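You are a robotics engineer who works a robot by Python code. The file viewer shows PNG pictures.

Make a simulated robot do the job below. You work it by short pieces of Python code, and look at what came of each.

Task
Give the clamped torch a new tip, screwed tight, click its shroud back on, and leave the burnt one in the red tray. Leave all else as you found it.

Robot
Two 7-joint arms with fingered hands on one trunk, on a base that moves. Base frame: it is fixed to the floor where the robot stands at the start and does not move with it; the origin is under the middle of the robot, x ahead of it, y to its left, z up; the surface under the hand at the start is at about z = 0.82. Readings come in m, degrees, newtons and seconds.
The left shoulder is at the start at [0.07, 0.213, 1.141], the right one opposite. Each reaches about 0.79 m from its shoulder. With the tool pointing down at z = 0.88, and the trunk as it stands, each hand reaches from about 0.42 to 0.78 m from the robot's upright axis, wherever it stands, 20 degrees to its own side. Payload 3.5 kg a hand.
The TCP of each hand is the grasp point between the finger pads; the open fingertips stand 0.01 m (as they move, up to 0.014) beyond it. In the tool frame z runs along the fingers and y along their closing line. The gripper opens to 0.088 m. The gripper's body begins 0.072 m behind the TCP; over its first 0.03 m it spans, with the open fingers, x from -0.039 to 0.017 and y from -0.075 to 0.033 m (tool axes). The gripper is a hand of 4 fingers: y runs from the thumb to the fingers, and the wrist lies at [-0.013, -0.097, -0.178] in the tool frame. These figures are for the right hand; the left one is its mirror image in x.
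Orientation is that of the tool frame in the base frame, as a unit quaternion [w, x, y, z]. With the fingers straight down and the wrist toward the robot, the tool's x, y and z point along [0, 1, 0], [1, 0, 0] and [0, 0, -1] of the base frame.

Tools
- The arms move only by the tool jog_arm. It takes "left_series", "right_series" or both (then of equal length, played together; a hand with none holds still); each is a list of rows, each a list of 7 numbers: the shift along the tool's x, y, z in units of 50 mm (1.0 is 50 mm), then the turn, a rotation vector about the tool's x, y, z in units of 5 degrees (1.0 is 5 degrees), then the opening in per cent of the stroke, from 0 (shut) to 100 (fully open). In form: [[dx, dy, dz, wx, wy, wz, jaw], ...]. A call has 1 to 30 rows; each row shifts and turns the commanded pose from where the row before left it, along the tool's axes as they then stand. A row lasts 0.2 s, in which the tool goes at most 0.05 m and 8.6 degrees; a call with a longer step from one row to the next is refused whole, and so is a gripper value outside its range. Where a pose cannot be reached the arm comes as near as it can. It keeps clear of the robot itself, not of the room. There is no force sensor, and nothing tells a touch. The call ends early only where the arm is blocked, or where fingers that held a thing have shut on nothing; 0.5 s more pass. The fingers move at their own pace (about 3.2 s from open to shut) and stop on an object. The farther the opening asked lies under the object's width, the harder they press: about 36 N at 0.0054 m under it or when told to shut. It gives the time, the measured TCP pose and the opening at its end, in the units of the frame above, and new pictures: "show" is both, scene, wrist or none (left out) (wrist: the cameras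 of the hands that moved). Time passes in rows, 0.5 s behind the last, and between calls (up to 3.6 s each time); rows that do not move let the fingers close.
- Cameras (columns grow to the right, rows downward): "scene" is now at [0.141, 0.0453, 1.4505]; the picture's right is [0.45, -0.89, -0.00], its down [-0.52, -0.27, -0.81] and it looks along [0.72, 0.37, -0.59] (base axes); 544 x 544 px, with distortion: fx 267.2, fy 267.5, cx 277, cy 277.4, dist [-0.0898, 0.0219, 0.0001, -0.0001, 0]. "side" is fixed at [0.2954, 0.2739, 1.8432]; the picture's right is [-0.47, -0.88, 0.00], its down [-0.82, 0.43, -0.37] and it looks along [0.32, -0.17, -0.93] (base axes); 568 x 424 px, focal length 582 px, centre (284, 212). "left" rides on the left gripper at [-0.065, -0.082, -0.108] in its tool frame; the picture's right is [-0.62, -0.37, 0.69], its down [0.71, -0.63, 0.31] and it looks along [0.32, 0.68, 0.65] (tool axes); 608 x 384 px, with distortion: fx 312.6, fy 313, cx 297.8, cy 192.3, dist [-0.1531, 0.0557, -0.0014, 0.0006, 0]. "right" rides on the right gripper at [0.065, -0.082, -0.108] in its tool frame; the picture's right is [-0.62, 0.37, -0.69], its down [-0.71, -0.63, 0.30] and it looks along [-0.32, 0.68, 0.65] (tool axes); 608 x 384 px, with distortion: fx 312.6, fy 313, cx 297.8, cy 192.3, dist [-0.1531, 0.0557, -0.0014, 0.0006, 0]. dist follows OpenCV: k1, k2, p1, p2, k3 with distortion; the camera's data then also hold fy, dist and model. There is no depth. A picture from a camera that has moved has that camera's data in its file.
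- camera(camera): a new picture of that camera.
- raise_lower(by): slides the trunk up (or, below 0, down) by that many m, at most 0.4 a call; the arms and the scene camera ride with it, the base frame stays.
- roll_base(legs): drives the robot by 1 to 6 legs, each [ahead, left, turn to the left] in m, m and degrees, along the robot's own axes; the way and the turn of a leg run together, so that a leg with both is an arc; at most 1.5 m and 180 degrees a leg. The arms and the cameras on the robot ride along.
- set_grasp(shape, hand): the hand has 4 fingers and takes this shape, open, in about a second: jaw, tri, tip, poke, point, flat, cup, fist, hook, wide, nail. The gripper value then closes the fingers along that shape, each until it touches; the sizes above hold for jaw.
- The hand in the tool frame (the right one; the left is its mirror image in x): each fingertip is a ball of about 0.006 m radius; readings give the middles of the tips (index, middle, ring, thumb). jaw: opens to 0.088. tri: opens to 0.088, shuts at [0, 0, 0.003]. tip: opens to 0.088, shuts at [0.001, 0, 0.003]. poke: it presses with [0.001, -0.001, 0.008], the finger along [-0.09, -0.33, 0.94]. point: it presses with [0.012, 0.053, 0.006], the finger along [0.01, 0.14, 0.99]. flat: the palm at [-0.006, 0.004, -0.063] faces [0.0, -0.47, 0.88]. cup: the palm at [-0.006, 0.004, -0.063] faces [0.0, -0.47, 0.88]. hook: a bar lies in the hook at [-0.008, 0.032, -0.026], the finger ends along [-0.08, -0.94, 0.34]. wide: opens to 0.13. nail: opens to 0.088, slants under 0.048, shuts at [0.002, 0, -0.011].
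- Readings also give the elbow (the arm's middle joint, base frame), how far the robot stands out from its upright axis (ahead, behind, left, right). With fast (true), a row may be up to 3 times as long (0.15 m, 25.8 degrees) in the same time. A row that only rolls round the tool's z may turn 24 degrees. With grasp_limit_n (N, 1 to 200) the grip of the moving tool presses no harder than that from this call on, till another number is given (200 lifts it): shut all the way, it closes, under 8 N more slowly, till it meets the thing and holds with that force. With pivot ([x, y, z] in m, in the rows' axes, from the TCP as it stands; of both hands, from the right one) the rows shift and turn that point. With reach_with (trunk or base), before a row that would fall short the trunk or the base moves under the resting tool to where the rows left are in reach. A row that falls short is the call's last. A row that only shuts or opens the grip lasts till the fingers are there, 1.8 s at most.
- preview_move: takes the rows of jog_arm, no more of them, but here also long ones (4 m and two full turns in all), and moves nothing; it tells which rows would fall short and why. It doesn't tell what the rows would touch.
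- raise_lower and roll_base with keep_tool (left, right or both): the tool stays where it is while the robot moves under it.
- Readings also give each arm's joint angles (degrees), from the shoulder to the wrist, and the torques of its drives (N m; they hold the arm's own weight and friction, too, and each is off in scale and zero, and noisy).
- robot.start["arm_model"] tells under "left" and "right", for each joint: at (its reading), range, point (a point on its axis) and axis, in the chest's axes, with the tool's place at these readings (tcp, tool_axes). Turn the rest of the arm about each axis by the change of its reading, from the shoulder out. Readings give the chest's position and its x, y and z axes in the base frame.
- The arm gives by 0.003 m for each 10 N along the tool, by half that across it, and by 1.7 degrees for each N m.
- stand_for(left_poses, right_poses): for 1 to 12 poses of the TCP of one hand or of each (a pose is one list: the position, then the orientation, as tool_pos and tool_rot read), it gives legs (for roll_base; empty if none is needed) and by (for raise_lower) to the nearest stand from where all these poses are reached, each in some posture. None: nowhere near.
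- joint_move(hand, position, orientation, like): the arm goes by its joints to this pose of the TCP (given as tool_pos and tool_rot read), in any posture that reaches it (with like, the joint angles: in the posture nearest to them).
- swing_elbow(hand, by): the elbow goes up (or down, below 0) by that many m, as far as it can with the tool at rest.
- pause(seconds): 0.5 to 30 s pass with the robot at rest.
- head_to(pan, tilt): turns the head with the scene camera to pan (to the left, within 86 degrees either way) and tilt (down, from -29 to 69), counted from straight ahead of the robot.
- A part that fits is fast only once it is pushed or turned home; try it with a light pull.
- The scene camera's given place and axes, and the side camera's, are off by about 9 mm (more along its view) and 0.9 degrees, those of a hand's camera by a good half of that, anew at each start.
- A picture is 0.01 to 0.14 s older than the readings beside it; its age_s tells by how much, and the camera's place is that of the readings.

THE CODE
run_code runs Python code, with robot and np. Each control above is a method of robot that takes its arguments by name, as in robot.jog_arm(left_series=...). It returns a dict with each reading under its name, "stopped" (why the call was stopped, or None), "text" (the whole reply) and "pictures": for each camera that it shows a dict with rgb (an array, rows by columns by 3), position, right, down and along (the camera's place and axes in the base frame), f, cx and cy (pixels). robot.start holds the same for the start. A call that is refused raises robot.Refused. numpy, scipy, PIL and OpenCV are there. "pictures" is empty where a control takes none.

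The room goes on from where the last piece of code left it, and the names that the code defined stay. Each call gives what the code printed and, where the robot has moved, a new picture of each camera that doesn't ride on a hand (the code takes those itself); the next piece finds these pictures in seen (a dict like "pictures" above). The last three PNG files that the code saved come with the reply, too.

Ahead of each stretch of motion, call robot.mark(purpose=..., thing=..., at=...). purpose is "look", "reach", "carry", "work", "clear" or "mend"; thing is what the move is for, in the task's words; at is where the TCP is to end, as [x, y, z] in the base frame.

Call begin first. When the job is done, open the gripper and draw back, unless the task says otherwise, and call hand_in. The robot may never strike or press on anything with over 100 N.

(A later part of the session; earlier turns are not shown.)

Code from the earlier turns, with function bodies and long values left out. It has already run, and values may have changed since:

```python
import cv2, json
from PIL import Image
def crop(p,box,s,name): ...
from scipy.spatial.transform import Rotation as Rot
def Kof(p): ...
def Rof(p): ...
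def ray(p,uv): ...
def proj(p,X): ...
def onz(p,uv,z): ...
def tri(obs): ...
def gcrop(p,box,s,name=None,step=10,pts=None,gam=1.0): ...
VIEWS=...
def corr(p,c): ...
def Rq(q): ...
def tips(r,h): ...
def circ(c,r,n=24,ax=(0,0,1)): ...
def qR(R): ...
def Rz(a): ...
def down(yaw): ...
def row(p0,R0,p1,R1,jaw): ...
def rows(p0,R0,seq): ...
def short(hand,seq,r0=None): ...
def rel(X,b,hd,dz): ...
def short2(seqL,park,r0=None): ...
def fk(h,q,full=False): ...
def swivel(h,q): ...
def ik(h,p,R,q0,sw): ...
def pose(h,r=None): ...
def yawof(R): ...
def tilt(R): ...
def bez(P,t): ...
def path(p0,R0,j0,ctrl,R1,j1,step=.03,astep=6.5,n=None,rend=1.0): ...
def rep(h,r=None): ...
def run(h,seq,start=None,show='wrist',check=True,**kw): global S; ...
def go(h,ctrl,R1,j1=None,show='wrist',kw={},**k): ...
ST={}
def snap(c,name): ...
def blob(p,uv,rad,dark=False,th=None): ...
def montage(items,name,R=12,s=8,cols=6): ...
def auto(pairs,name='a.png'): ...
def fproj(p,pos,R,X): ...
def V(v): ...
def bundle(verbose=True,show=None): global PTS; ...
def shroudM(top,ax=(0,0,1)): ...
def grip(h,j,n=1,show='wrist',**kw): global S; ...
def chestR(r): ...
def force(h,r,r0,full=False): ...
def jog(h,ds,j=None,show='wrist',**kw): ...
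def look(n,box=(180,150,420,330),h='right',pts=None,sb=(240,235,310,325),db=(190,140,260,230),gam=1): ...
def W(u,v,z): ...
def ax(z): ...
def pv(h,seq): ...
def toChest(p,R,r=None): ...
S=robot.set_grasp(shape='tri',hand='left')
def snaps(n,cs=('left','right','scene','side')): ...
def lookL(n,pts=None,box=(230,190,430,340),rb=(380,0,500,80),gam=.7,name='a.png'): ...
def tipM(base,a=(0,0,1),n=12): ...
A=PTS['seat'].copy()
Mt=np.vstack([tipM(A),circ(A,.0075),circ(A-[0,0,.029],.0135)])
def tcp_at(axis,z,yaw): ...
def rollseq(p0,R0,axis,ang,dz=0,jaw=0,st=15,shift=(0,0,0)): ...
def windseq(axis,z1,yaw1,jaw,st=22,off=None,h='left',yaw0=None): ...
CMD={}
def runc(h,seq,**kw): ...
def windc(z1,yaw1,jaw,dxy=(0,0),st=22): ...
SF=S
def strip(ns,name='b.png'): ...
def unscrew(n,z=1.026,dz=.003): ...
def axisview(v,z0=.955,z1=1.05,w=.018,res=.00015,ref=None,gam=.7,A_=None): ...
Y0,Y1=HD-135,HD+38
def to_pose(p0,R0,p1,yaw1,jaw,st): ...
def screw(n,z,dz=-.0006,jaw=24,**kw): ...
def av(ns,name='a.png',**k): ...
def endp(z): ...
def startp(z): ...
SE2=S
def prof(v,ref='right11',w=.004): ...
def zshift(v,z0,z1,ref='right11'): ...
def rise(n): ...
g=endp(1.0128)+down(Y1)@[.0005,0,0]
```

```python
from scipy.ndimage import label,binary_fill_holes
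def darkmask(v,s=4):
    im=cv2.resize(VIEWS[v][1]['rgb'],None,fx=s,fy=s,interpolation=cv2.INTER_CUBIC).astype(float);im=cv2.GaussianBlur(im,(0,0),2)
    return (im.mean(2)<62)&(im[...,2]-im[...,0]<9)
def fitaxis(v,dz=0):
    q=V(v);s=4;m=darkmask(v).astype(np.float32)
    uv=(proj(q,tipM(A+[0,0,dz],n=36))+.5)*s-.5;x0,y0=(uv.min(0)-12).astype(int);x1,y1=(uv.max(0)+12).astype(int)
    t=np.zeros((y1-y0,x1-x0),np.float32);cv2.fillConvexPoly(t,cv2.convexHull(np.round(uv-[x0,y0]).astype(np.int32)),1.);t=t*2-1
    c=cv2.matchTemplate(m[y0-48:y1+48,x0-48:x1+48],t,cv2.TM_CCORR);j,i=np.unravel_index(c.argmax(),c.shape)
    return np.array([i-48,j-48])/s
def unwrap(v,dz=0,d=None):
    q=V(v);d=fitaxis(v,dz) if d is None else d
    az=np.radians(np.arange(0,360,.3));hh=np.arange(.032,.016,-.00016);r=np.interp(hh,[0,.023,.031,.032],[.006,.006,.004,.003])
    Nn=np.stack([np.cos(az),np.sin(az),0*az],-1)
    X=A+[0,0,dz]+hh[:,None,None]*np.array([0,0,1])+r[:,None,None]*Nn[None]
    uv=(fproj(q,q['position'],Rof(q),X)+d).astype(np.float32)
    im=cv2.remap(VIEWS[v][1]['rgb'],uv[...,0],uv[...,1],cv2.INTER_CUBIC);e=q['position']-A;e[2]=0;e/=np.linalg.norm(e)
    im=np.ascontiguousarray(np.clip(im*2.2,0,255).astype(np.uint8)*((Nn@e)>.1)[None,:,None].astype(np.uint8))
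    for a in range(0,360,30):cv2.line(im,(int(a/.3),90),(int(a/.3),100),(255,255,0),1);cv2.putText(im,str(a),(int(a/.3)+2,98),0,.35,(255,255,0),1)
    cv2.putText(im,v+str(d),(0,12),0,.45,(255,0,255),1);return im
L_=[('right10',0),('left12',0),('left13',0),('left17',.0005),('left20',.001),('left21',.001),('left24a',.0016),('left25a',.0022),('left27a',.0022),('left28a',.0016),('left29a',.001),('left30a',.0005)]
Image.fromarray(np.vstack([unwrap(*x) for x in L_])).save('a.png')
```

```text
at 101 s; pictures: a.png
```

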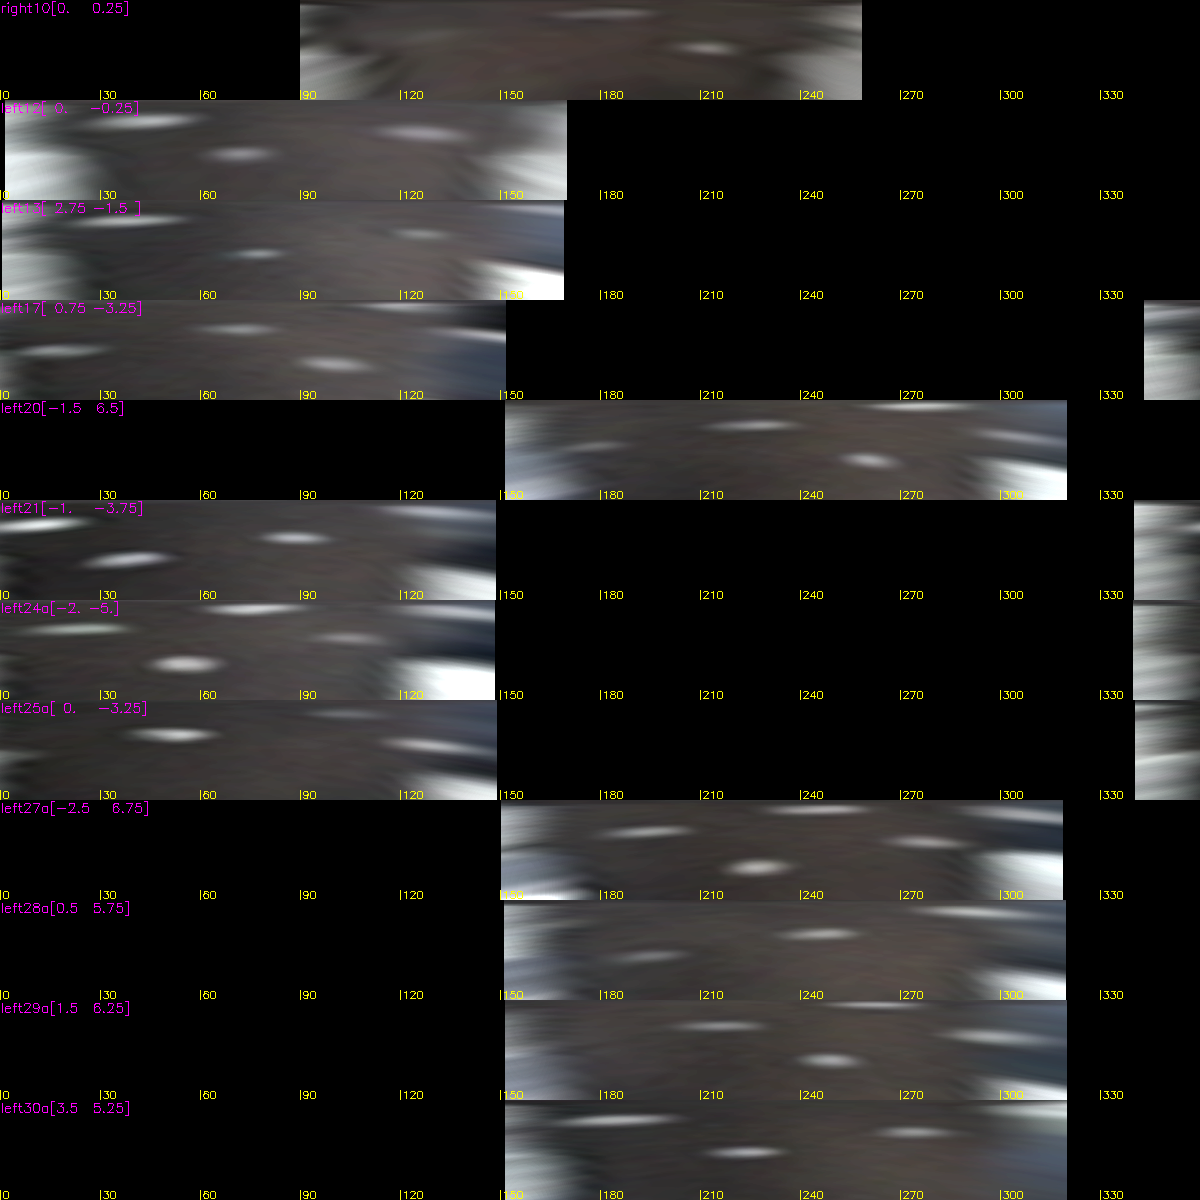

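```python
seq=to_pose(*CMD['left'],startp(1.0122)+[0,.0007,0],Y0,0,7.9)
seq=seq[1:16:2]+seq[16:]
runc('left',seq[:8]);snaps('30c');lookL('30c',name='b.png')
runc('left',seq[8:]);snaps('30');lookL('30')
print(force('left',S,SF),rise('30c'),rise('30'))
```

```text
left t 103.0 stop None [0.6439 0.1781 1.0134] yaw -108.4 tilt [-0.28 -0.3 ] open 0.0067 
  tips [[-0.0068, 0.006, 0.0031], [0.0063, 0.016, 0.0026], [0.0213, -0.0043, -0.054], [-0.0008, -0.0059, 0.0026]] 
  q [131.0, 21.8, 40.1, 91.1, 8.4, -42.9, -82.3] tau [12.4, -1.2, 3.97, -4.95, -0.6, 1.08, -0.25]
  meas-cmd mm [-2.6  2.1  1. ] deg [-0.3   0.28 -0.2 ]
left t 104.7 stop None [0.6448 0.1772 1.0125] yaw -155.9 tilt [-0.41 -0.01] open 0.0063 
  tips [[-0.0066, 0.0065, 0.0028], [0.0074, 0.0119, 0.0033], [0.0211, -0.0031, -0.0552], [-0.0084, 0.0027, -0.0022]] 
  q [121.4, 7.0, 33.9, 63.5, -7.3, -82.5, -109.3] tau [14.57, 0.39, 3.18, -5.95, -0.49, 1.54, -0.32]
  meas-cmd mm [-4.3  3.3  0.3] deg [-0.01  0.41 -0.52]
[-5.84  5.4   3.51] (np.float64(-0.9), np.float64(0.2), np.float64(2.4)) (np.float64(-0.9), np.float64(0.2), np.float64(0.6))
at 105 s; pictures: scene, side, b.png, a.png
```

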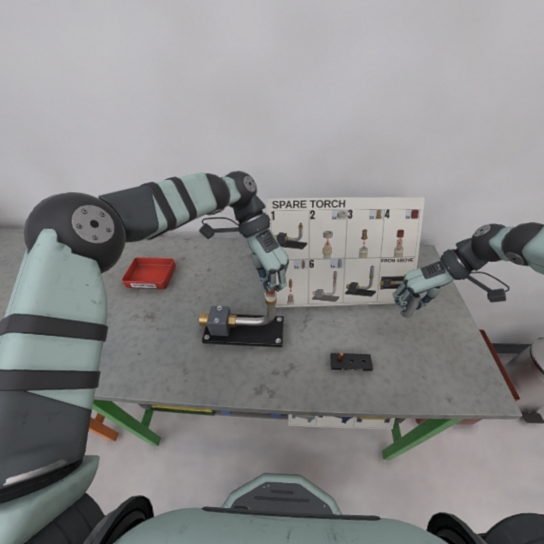

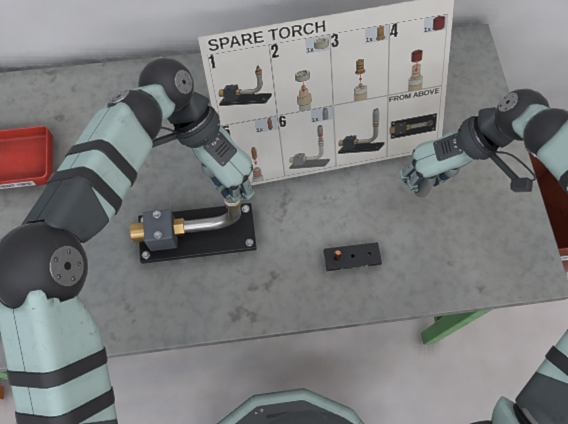

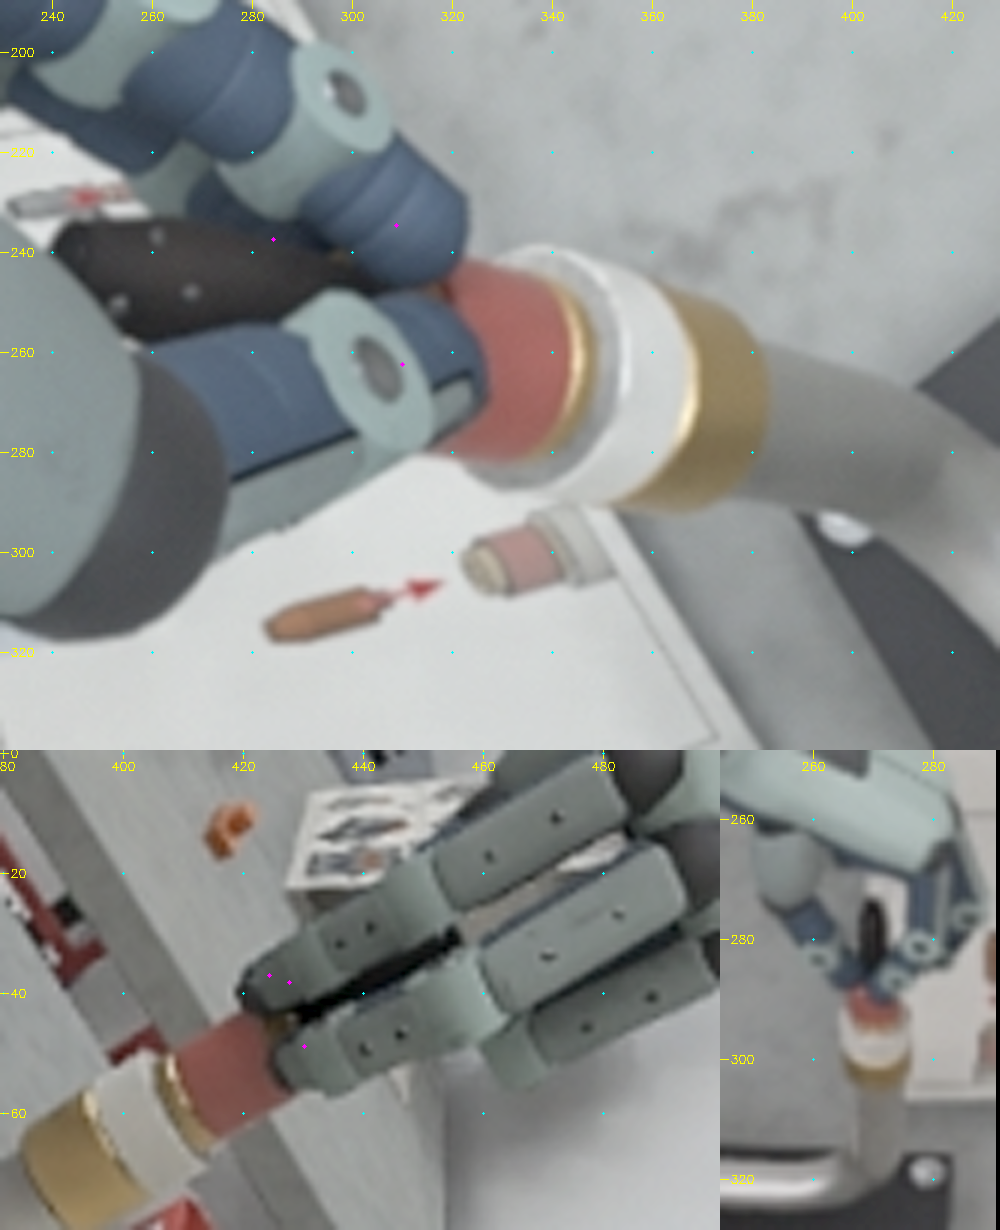

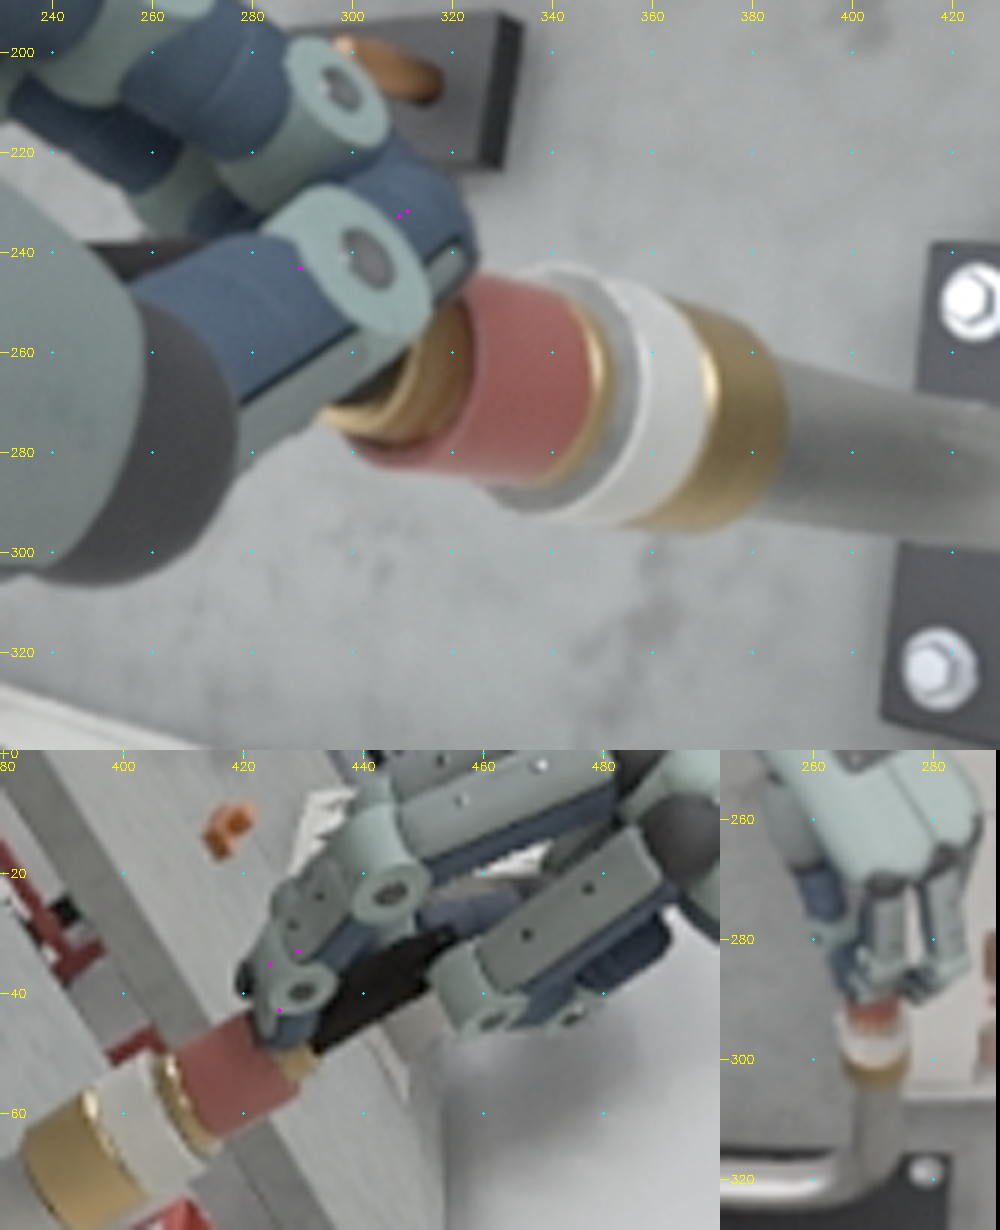

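```python
g,Rg=CMD['left']
runc('left',[(g,Rg,30),(startp(1.019),Rg,30),(startp(1.026),Rg,30)]);SF=S
snaps('31');lookL('31',Mt);print(rise('31'));p_,R_=pose('left');print((A-p_)@R_)
Image.fromarray(np.vstack([unwrap(*x) for x in [('left12',0),('left13',0),('left30a',.0005),('left30c',0),('left31',0)]])).save('b.png')
```

```text
left t 107.0 stop None [0.65   0.1748 1.0254] yaw -155.5 tilt [-0.12 -0.19] open 0.0262 
  tips [[-0.0066, 0.0187, 0.0032], [0.0074, 0.0189, 0.003], [0.0209, -0.0062, -0.0459], [-0.0002, -0.0198, 0.0035]] 
  q [122.5, 7.2, 34.5, 63.1, -7.1, -83.4, -108.4] tau [15.98, 1.22, 3.34, -4.12, -0.46, -0.13, -0.06]
  meas-cmd mm [ 0.9  1.6 -0.6] deg [-0.19  0.12 -0.1 ]
(np.float64(-0.6), np.float64(0.1), np.float64(-0.2))
[0.00088288 0.00293483 0.01537127]
at 107 s; pictures: scene, side, a.png, b.png
```

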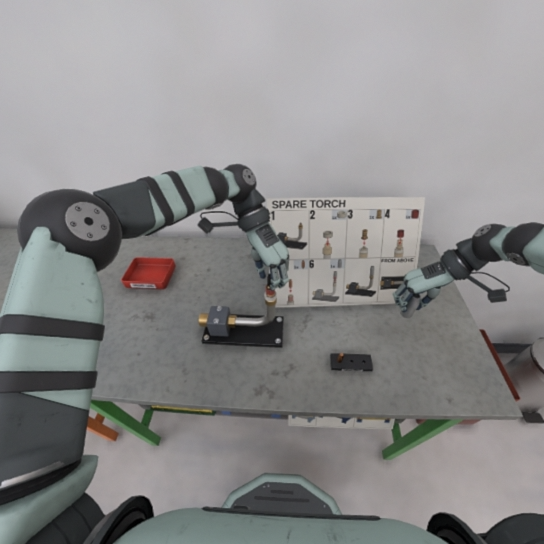

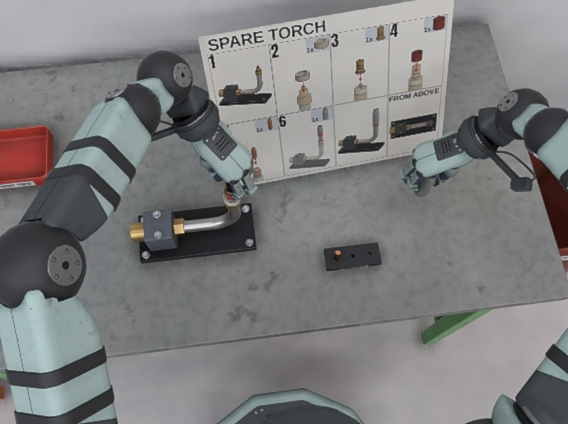

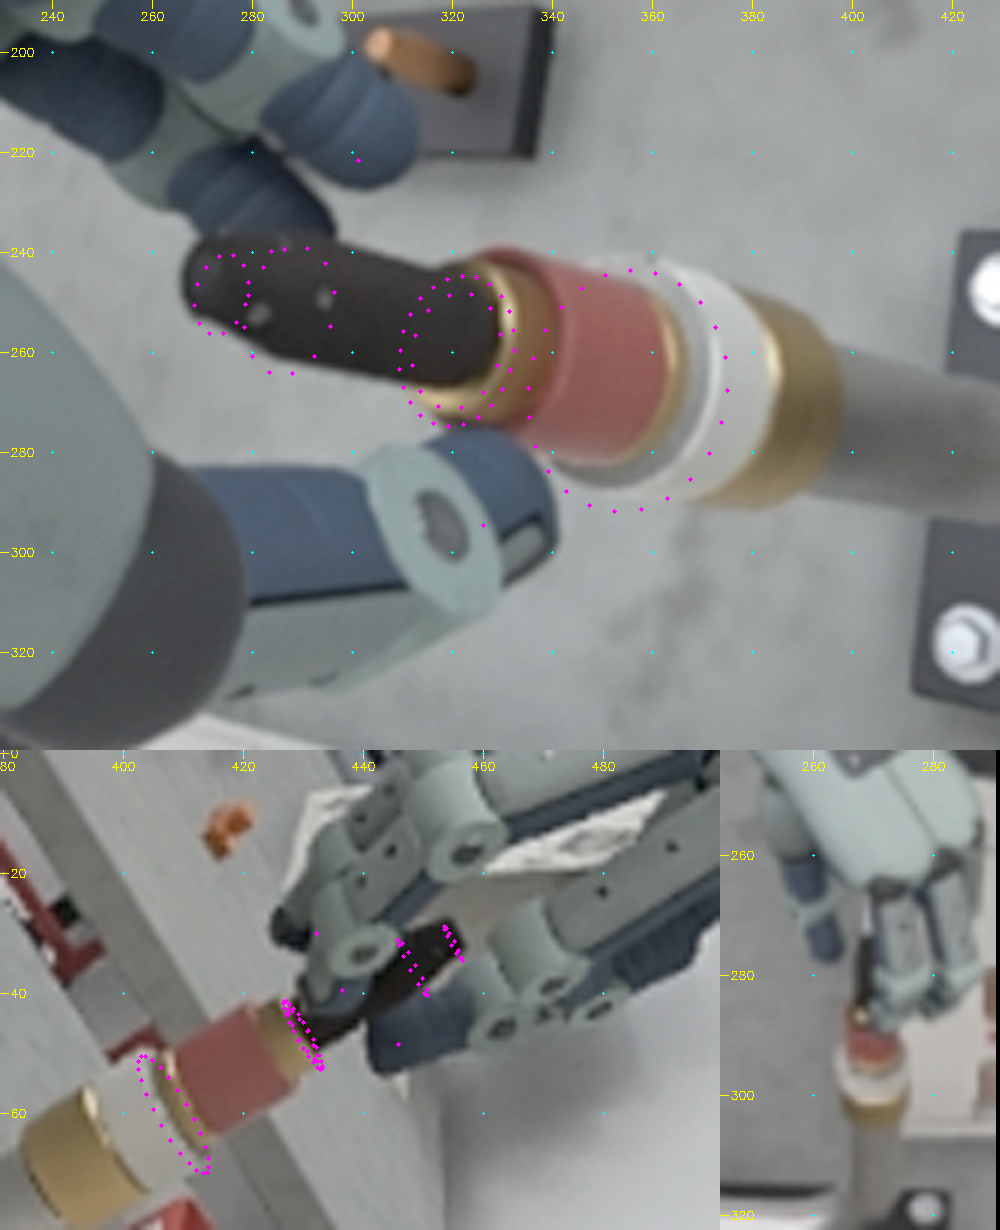

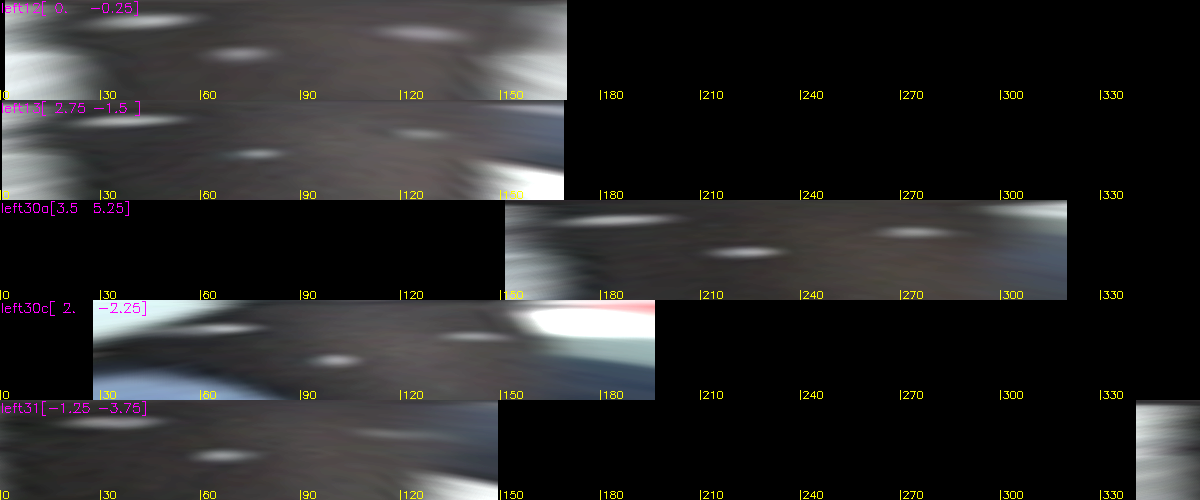

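```python
def cam_in_tool(h):
    ps=[];Rs=[]
    for v,(c,p) in VIEWS.items():
        if c==h and v in ST:
            t,R=pose(h,ST[v]);ps.append(R.T@(p['position']-t));Rs.append(R.T@Rof(p));last=p
    Rm=Rot.from_matrix(Rs).mean();print(h,np.mean(ps,0).round(4),np.std(ps,0).round(4),np.degrees((Rot.from_matrix(Rs)*Rm.inv()).as_rotvec().std(0)).round(2))
    q={k:v for k,v in last.items() if k!='rgb'};q['position']=np.mean(ps,0);q['right'],q['down'],q['along']=Rm.as_matrix().T
    return corr(q,h)
CT={h:cam_in_tool(h) for h in('left','right')}
def hullmask(q,P,box,s=3):
    x0,y0,x1,y1=box;uv=(fproj(q,q['position'],Rof(q),P)-[x0,y0]+.5)*s-.5
    t=np.zeros(((y1-y0)*s,(x1-x0)*s),np.uint8);cv2.fillConvexPoly(t,cv2.convexHull(np.round(uv*16).astype(np.int32)),255,cv2.LINE_AA,4);return t/255.
def cyl(c,r,z0,z1,a=(0,0,-1)):
    a=np.array(a,float);return np.vstack([circ(c+a*z0,r,40,a),circ(c+a*z1,r,40,a)])
def colmasks(v,box,s=3):
    x0,y0,x1,y1=box;im=cv2.resize(VIEWS[v][1]['rgb'][y0:y1,x0:x1].astype(np.float32),None,fx=s,fy=s,interpolation=cv2.INTER_CUBIC);R_,G_,B_=im[...,0],im[...,1],im[...,2];L=im.mean(2)+15
    return np.clip(((G_-B_)/L-.04)/.2,0,1)*np.clip((.38-(R_-G_)/L)/.1,0,1),np.clip(((R_-G_)/L-.05)/.3,0,1)*np.clip((.24-(G_-B_)/L)/.14,0,1)
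from scipy.optimize import minimize
def headfit(v,zt,rise_=0,h='left',x0=(0.001,.002),a=(0,0,-1),dbg=None):
    q=CT[h];z=zt-1.010;a=np.array(a,float)
    c0=np.array([*x0,z]);uv=proj(q,np.vstack([cyl(c0,.02,-.06,.005,a)]));box=(int(uv[:,0].min()),int(uv[:,1].min()),int(uv[:,0].max()),int(uv[:,1].max()))
    Ye,Re=colmasks(v,box)
    def model(x):
        c=np.array([x[0]/1e3,x[1]/1e3,z]);H=lambda r,z0,z1:hullmask(q,cyl(c,r,z0,z1,a),box)
        wh=H(.0133,-.042,-.029);red=H(.010,-.0247+rise_,-.0063+rise_);col=H(.0075,-.0063+rise_,rise_);tp=H(.006,rise_,.023)
        return H(.0128,-.057,-.042)*(1-wh)+H(.010,-.029+rise_,-.0247+rise_)*(1-red)+col*(1-tp),red*(1-col)*(1-tp)
    def cost(x):
        y,r=model(x);return ((y-Ye)**2).sum()+.5*((r-Re)**2).sum()
    x=np.array(x0)*1e3
    s=minimize(cost,x,method='Nelder-Mead',options=dict(initial_simplex=[x,x+[1.5,0],x+[0,1.5]],xatol=.03,fatol=1))
    if dbg is not None:
        y,r=model(s.x);dbg.append(cv2.resize((np.stack([Ye+Re*.5,y+r*.5,y+r*.5],-1).clip(0,1)*255).astype(np.uint8),(390,300)))
    return s.x.round(2)
D=[]
for n,zc,ri in [('13',1.0255,0),('14',1.0255,0),('17',1.026,.0005),('18',1.0255,.0005),('20',1.0263,.001),('21',1.0255,.001),('24a',1.026,.0016),('25a',1.027,.0022),('27a',1.027,.0022),('28a',1.026,.0016),('29a',1.0255,.001),('30a',1.0135,.0005),('30b',1.0128,.0005),('31',1.026,0)]:
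    zm=ST['left'+n]['left_tool_pos'][2];p_,R_=pose('left',ST['left'+n])
    print(n,headfit('left'+n,.5*(zm+zc-.0006),ri,dbg=D),((A-p_)@R_*1e3).round(1))
Image.fromarray(np.vstack([np.hstack(D[:4]),np.hstack(D[-4:])])).save('a.png')
```

```text
left [-0.0654 -0.0821 -0.1073] [0.0013 0.0011 0.001 ] [0.09 0.09 0.07]
right [ 0.0656 -0.0816 -0.1078] [0.0008 0.001  0.001 ] [0.09 0.05 0.06]
13 [1.48 2.17] [ 1.5  1.6 15.1]
14 [1.78 2.39] [ 1.8  1.8 15. ]
17 [-2.66  4.  ] [-3.1  2.5 15.3]
18 [1.16 3.2 ] [ 1.4  2.1 16.1]
20 [0.54 0.97] [-0.8  2.8 15.6]
21 [0.29 3.3 ] [-0.3  2.1 15.2]
24a [0.27 4.  ] [ 1.   3.2 15.1]
25a [0.83 3.68] [ 0.3  4.1 15.1]
27a [-0.59  2.94] [-1.6  3.9 15.7]
28a [1.28 3.83] [-0.1  3.1 16.3]
29a [1.82 3.17] [ 0.4  4.7 14.4]
30a [3.13 4.23] [1.  4.5 3.6]
30b [2.53 3.44] [0.8 4.2 3.4]
31 [2.37 3.19] [ 0.9  2.9 15.4]
at 107 s; pictures: a.png
```

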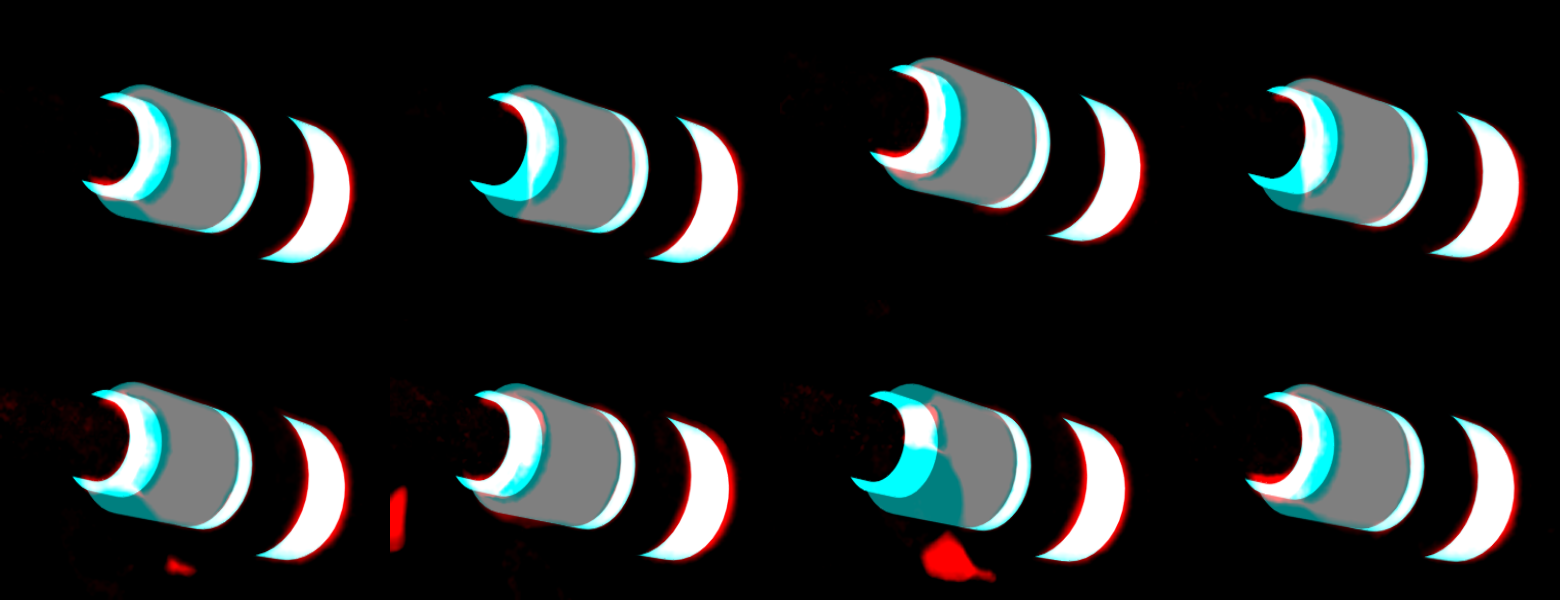

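```python
PIV=np.array([.0003,.003,0])
def centre(n,ri=0,piv=None):
    piv=PIV if piv is None else piv
    snaps(n);g,Rg=CMD['left'];xy=headfit('left'+n,.5*(S['left_tool_pos'][2]+g[2]-.0006),ri)
    print('axis in tool',xy);return g+Rg@(np.r_[xy/1e3,0]-piv),Rg
def turn(g,Rg,ang,dz=0,jaw=0,st=18,piv=None):
    piv=PIV if piv is None else piv
    return rollseq(g,Rg,g+Rg@piv,ang,dz=dz,jaw=jaw,st=st)
g,Rg=CMD['left'];g=g+Rg@[.0015,.0003,0];g[2]=1.0132
runc('left',[((g+CMD['left'][0])/2,Rg,30),(g,Rg,30)]);SF=S
g,Rg=centre('32a',piv=np.array([.0003,.0027,0]))
runc('left',[(g,Rg,30),(g,Rg,0)],grasp_limit_n=24);print(force('left',S,SF))
centre('32b');lookL('32b')
```

```text
left t 107.9 stop None [0.6486 0.1731 1.0113] yaw -155.5 tilt [-0.16 -0.03] open 0.0262 
  tips [[-0.0066, 0.0187, 0.0032], [0.0074, 0.0189, 0.003], [0.0209, -0.0062, -0.0459], [-0.0002, -0.0198, 0.0035]] 
  q [121.2, 6.7, 33.9, 63.0, -7.5, -82.3, -108.8] tau [15.65, 0.63, 3.37, -4.47, -0.47, -0.14, -0.07]
  meas-cmd mm [-0.8  1.4 -1.9] deg [-0.03  0.16 -0.1 ]
axis in tool [0.06 2.6 ]
left t 109.8 stop None [0.6496 0.1742 1.0125] yaw -155.3 tilt [-0.19 -0.29] open 0.0069 
  tips [[-0.0105, 0.0105, 0.003], [0.0114, 0.0092, 0.0029], [0.0208, -0.006, -0.0507], [0.0004, -0.0067, 0.0017]] 
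  q [121.2, 6.9, 33.9, 62.8, -7.5, -82.5, -108.8] tau [14.14, -0.71, 4.26, -2.98, -0.55, 0.24, -0.05]
  meas-cmd mm [ 0.2  2.2 -0.7] deg [-0.29  0.19  0.05]
[2.56 3.1  3.89]
axis in tool [0.13 4.67]
at 110 s; pictures: scene, side, a.png
```

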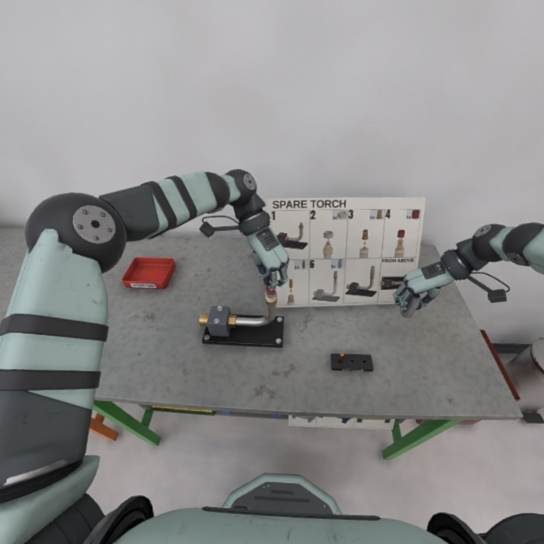

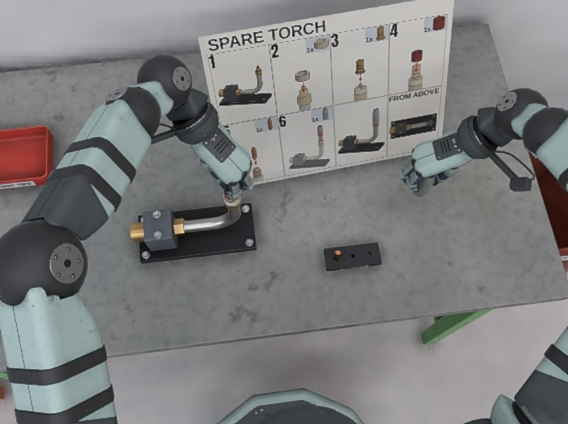

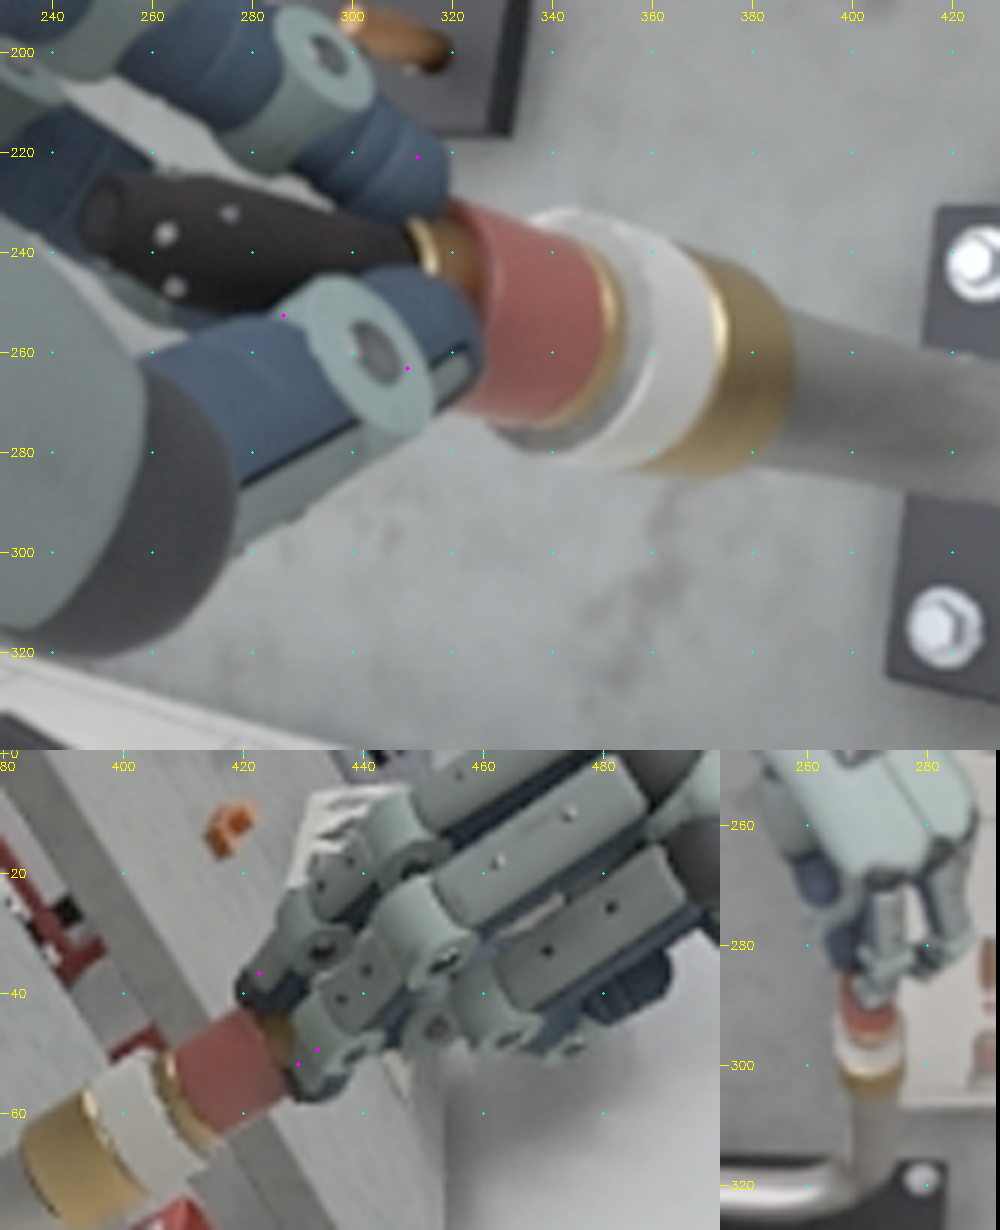

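```python
def unwrap2(v,zt,ri=0,gain=2.2,xy=None):
    q=CT['left'];xy=headfit(v,zt,ri) if xy is None else xy;c=np.array([xy[0]/1e3,xy[1]/1e3,zt-1.010-ri]);Rt=down(yawof(pose('left',ST[v])[1]))
    az=np.radians(np.arange(0,360,.3));hh=np.arange(.032,.016,-.00016);r=np.interp(hh,[0,.023,.031,.032],[.006,.006,.004,.003])
    Nn=np.stack([np.cos(az),np.sin(az),0*az],-1)@Rt
    X=c+hh[:,None,None]*np.array([0,0,-1])+r[:,None,None]*Nn[None]
    uv=fproj(q,q['position'],Rof(q),X).astype(np.float32)
    im=cv2.remap(VIEWS[v][1]['rgb'],uv[...,0],uv[...,1],cv2.INTER_CUBIC);e=q['position']-c;e[2]=0;e/=np.linalg.norm(e)
    im=np.ascontiguousarray(np.clip(im*gain,0,255).astype(np.uint8)*((Nn@e)>.1)[None,:,None].astype(np.uint8))
    for a in range(0,360,30):cv2.line(im,(int(a/.3),90),(int(a/.3),100),(255,255,0),1);cv2.putText(im,str(a),(int(a/.3)+2,98),0,.35,(255,255,0),1)
    cv2.putText(im,v+str(xy),(0,12),0,.45,(255,0,255),1);return im
Image.fromarray(np.vstack([unwrap2(*x) for x in [('left13',1.025),('left31',1.0254),('left32a',1.012),('left32b',1.0125)]])).save('b.png')
Image.fromarray(np.hstack([gcrop(V('left'+n),(235,205,345,290),7,gam=.6) for n in ['32a','32b']])).save('a.png')
av(['11','31','32a','32b'],'c.png',w=.025)
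```

```text
at 110 s; pictures: b.png, a.png, c.png
```

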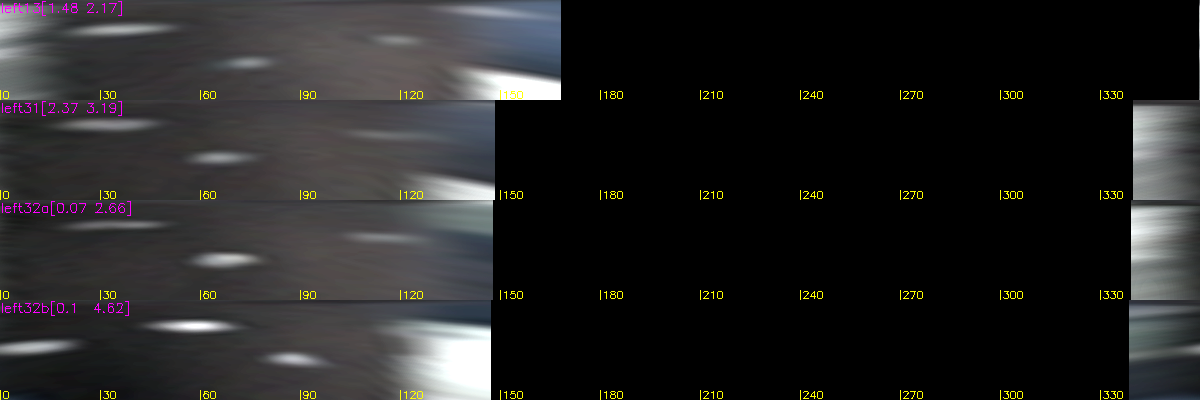

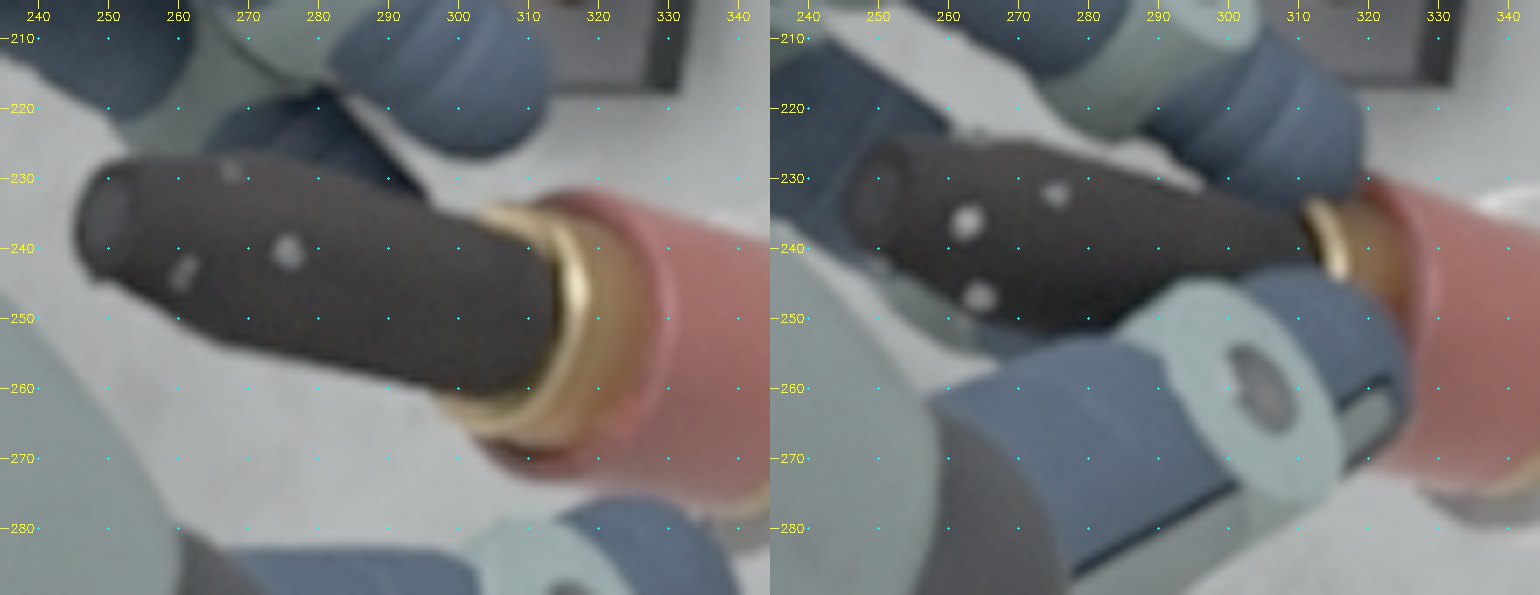

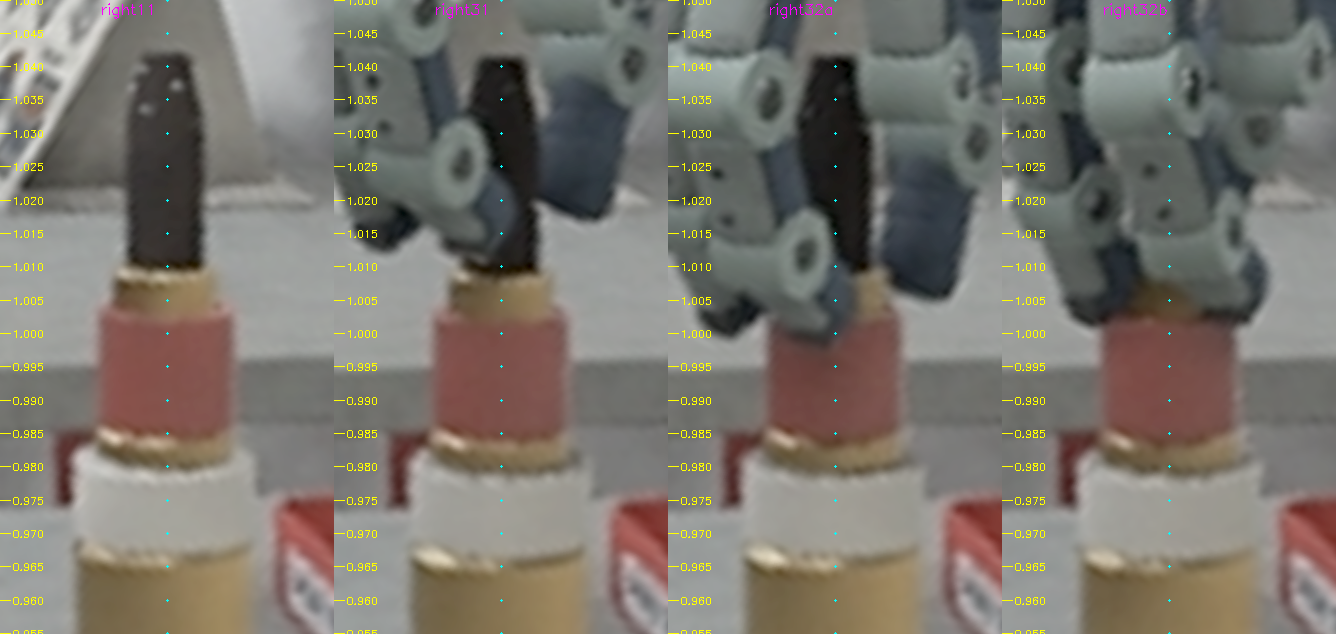

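```python
print([(k,v) for k,v in S.items() if 'allow' in k])
g,Rg=CMD['left']
seq=turn(g,Rg,-36,st=6,piv=np.array([.0003,.0032,0]))
runc('left',seq);print(force('left',S,SF),[(k,v) for k,v in S.items() if 'allow' in k])
centre('32');lookL('32')
Image.fromarray(np.vstack([unwrap2(*x) for x in [('left13',1.025),('left32a',1.012),('left32b',1.0125),('left32',1.0125)]])).save('b.png')
```

```text
[("left joints allow a turn about the tool's z of", [90.0, -190.0])]
left t 111.7 stop None [0.6522 0.172  1.0139] yaw 168.9 tilt [0.18 0.15] open 0.0014 
  tips [[-0.0091, 0.0103, 0.0041], [0.0081, -0.0017, -0.001], [0.0213, -0.0027, -0.0561], [-0.0082, -0.0016, 0.0001]] 
  q [113.9, -5.3, 28.8, 42.5, -17.4, -106.9, -128.6] tau [13.89, 0.18, 2.26, -3.0, -0.16, -0.5, -0.15]
  meas-cmd mm [2.4 1.9 0.7] deg [ 0.15 -0.18  0.28]
[ 2.   -2.75  4.17] [("left joints allow a turn about the tool's z of", [50.0, -230.0])]
axis in tool [0.36 5.13]
at 112 s; pictures: scene, side, a.png, b.png
```

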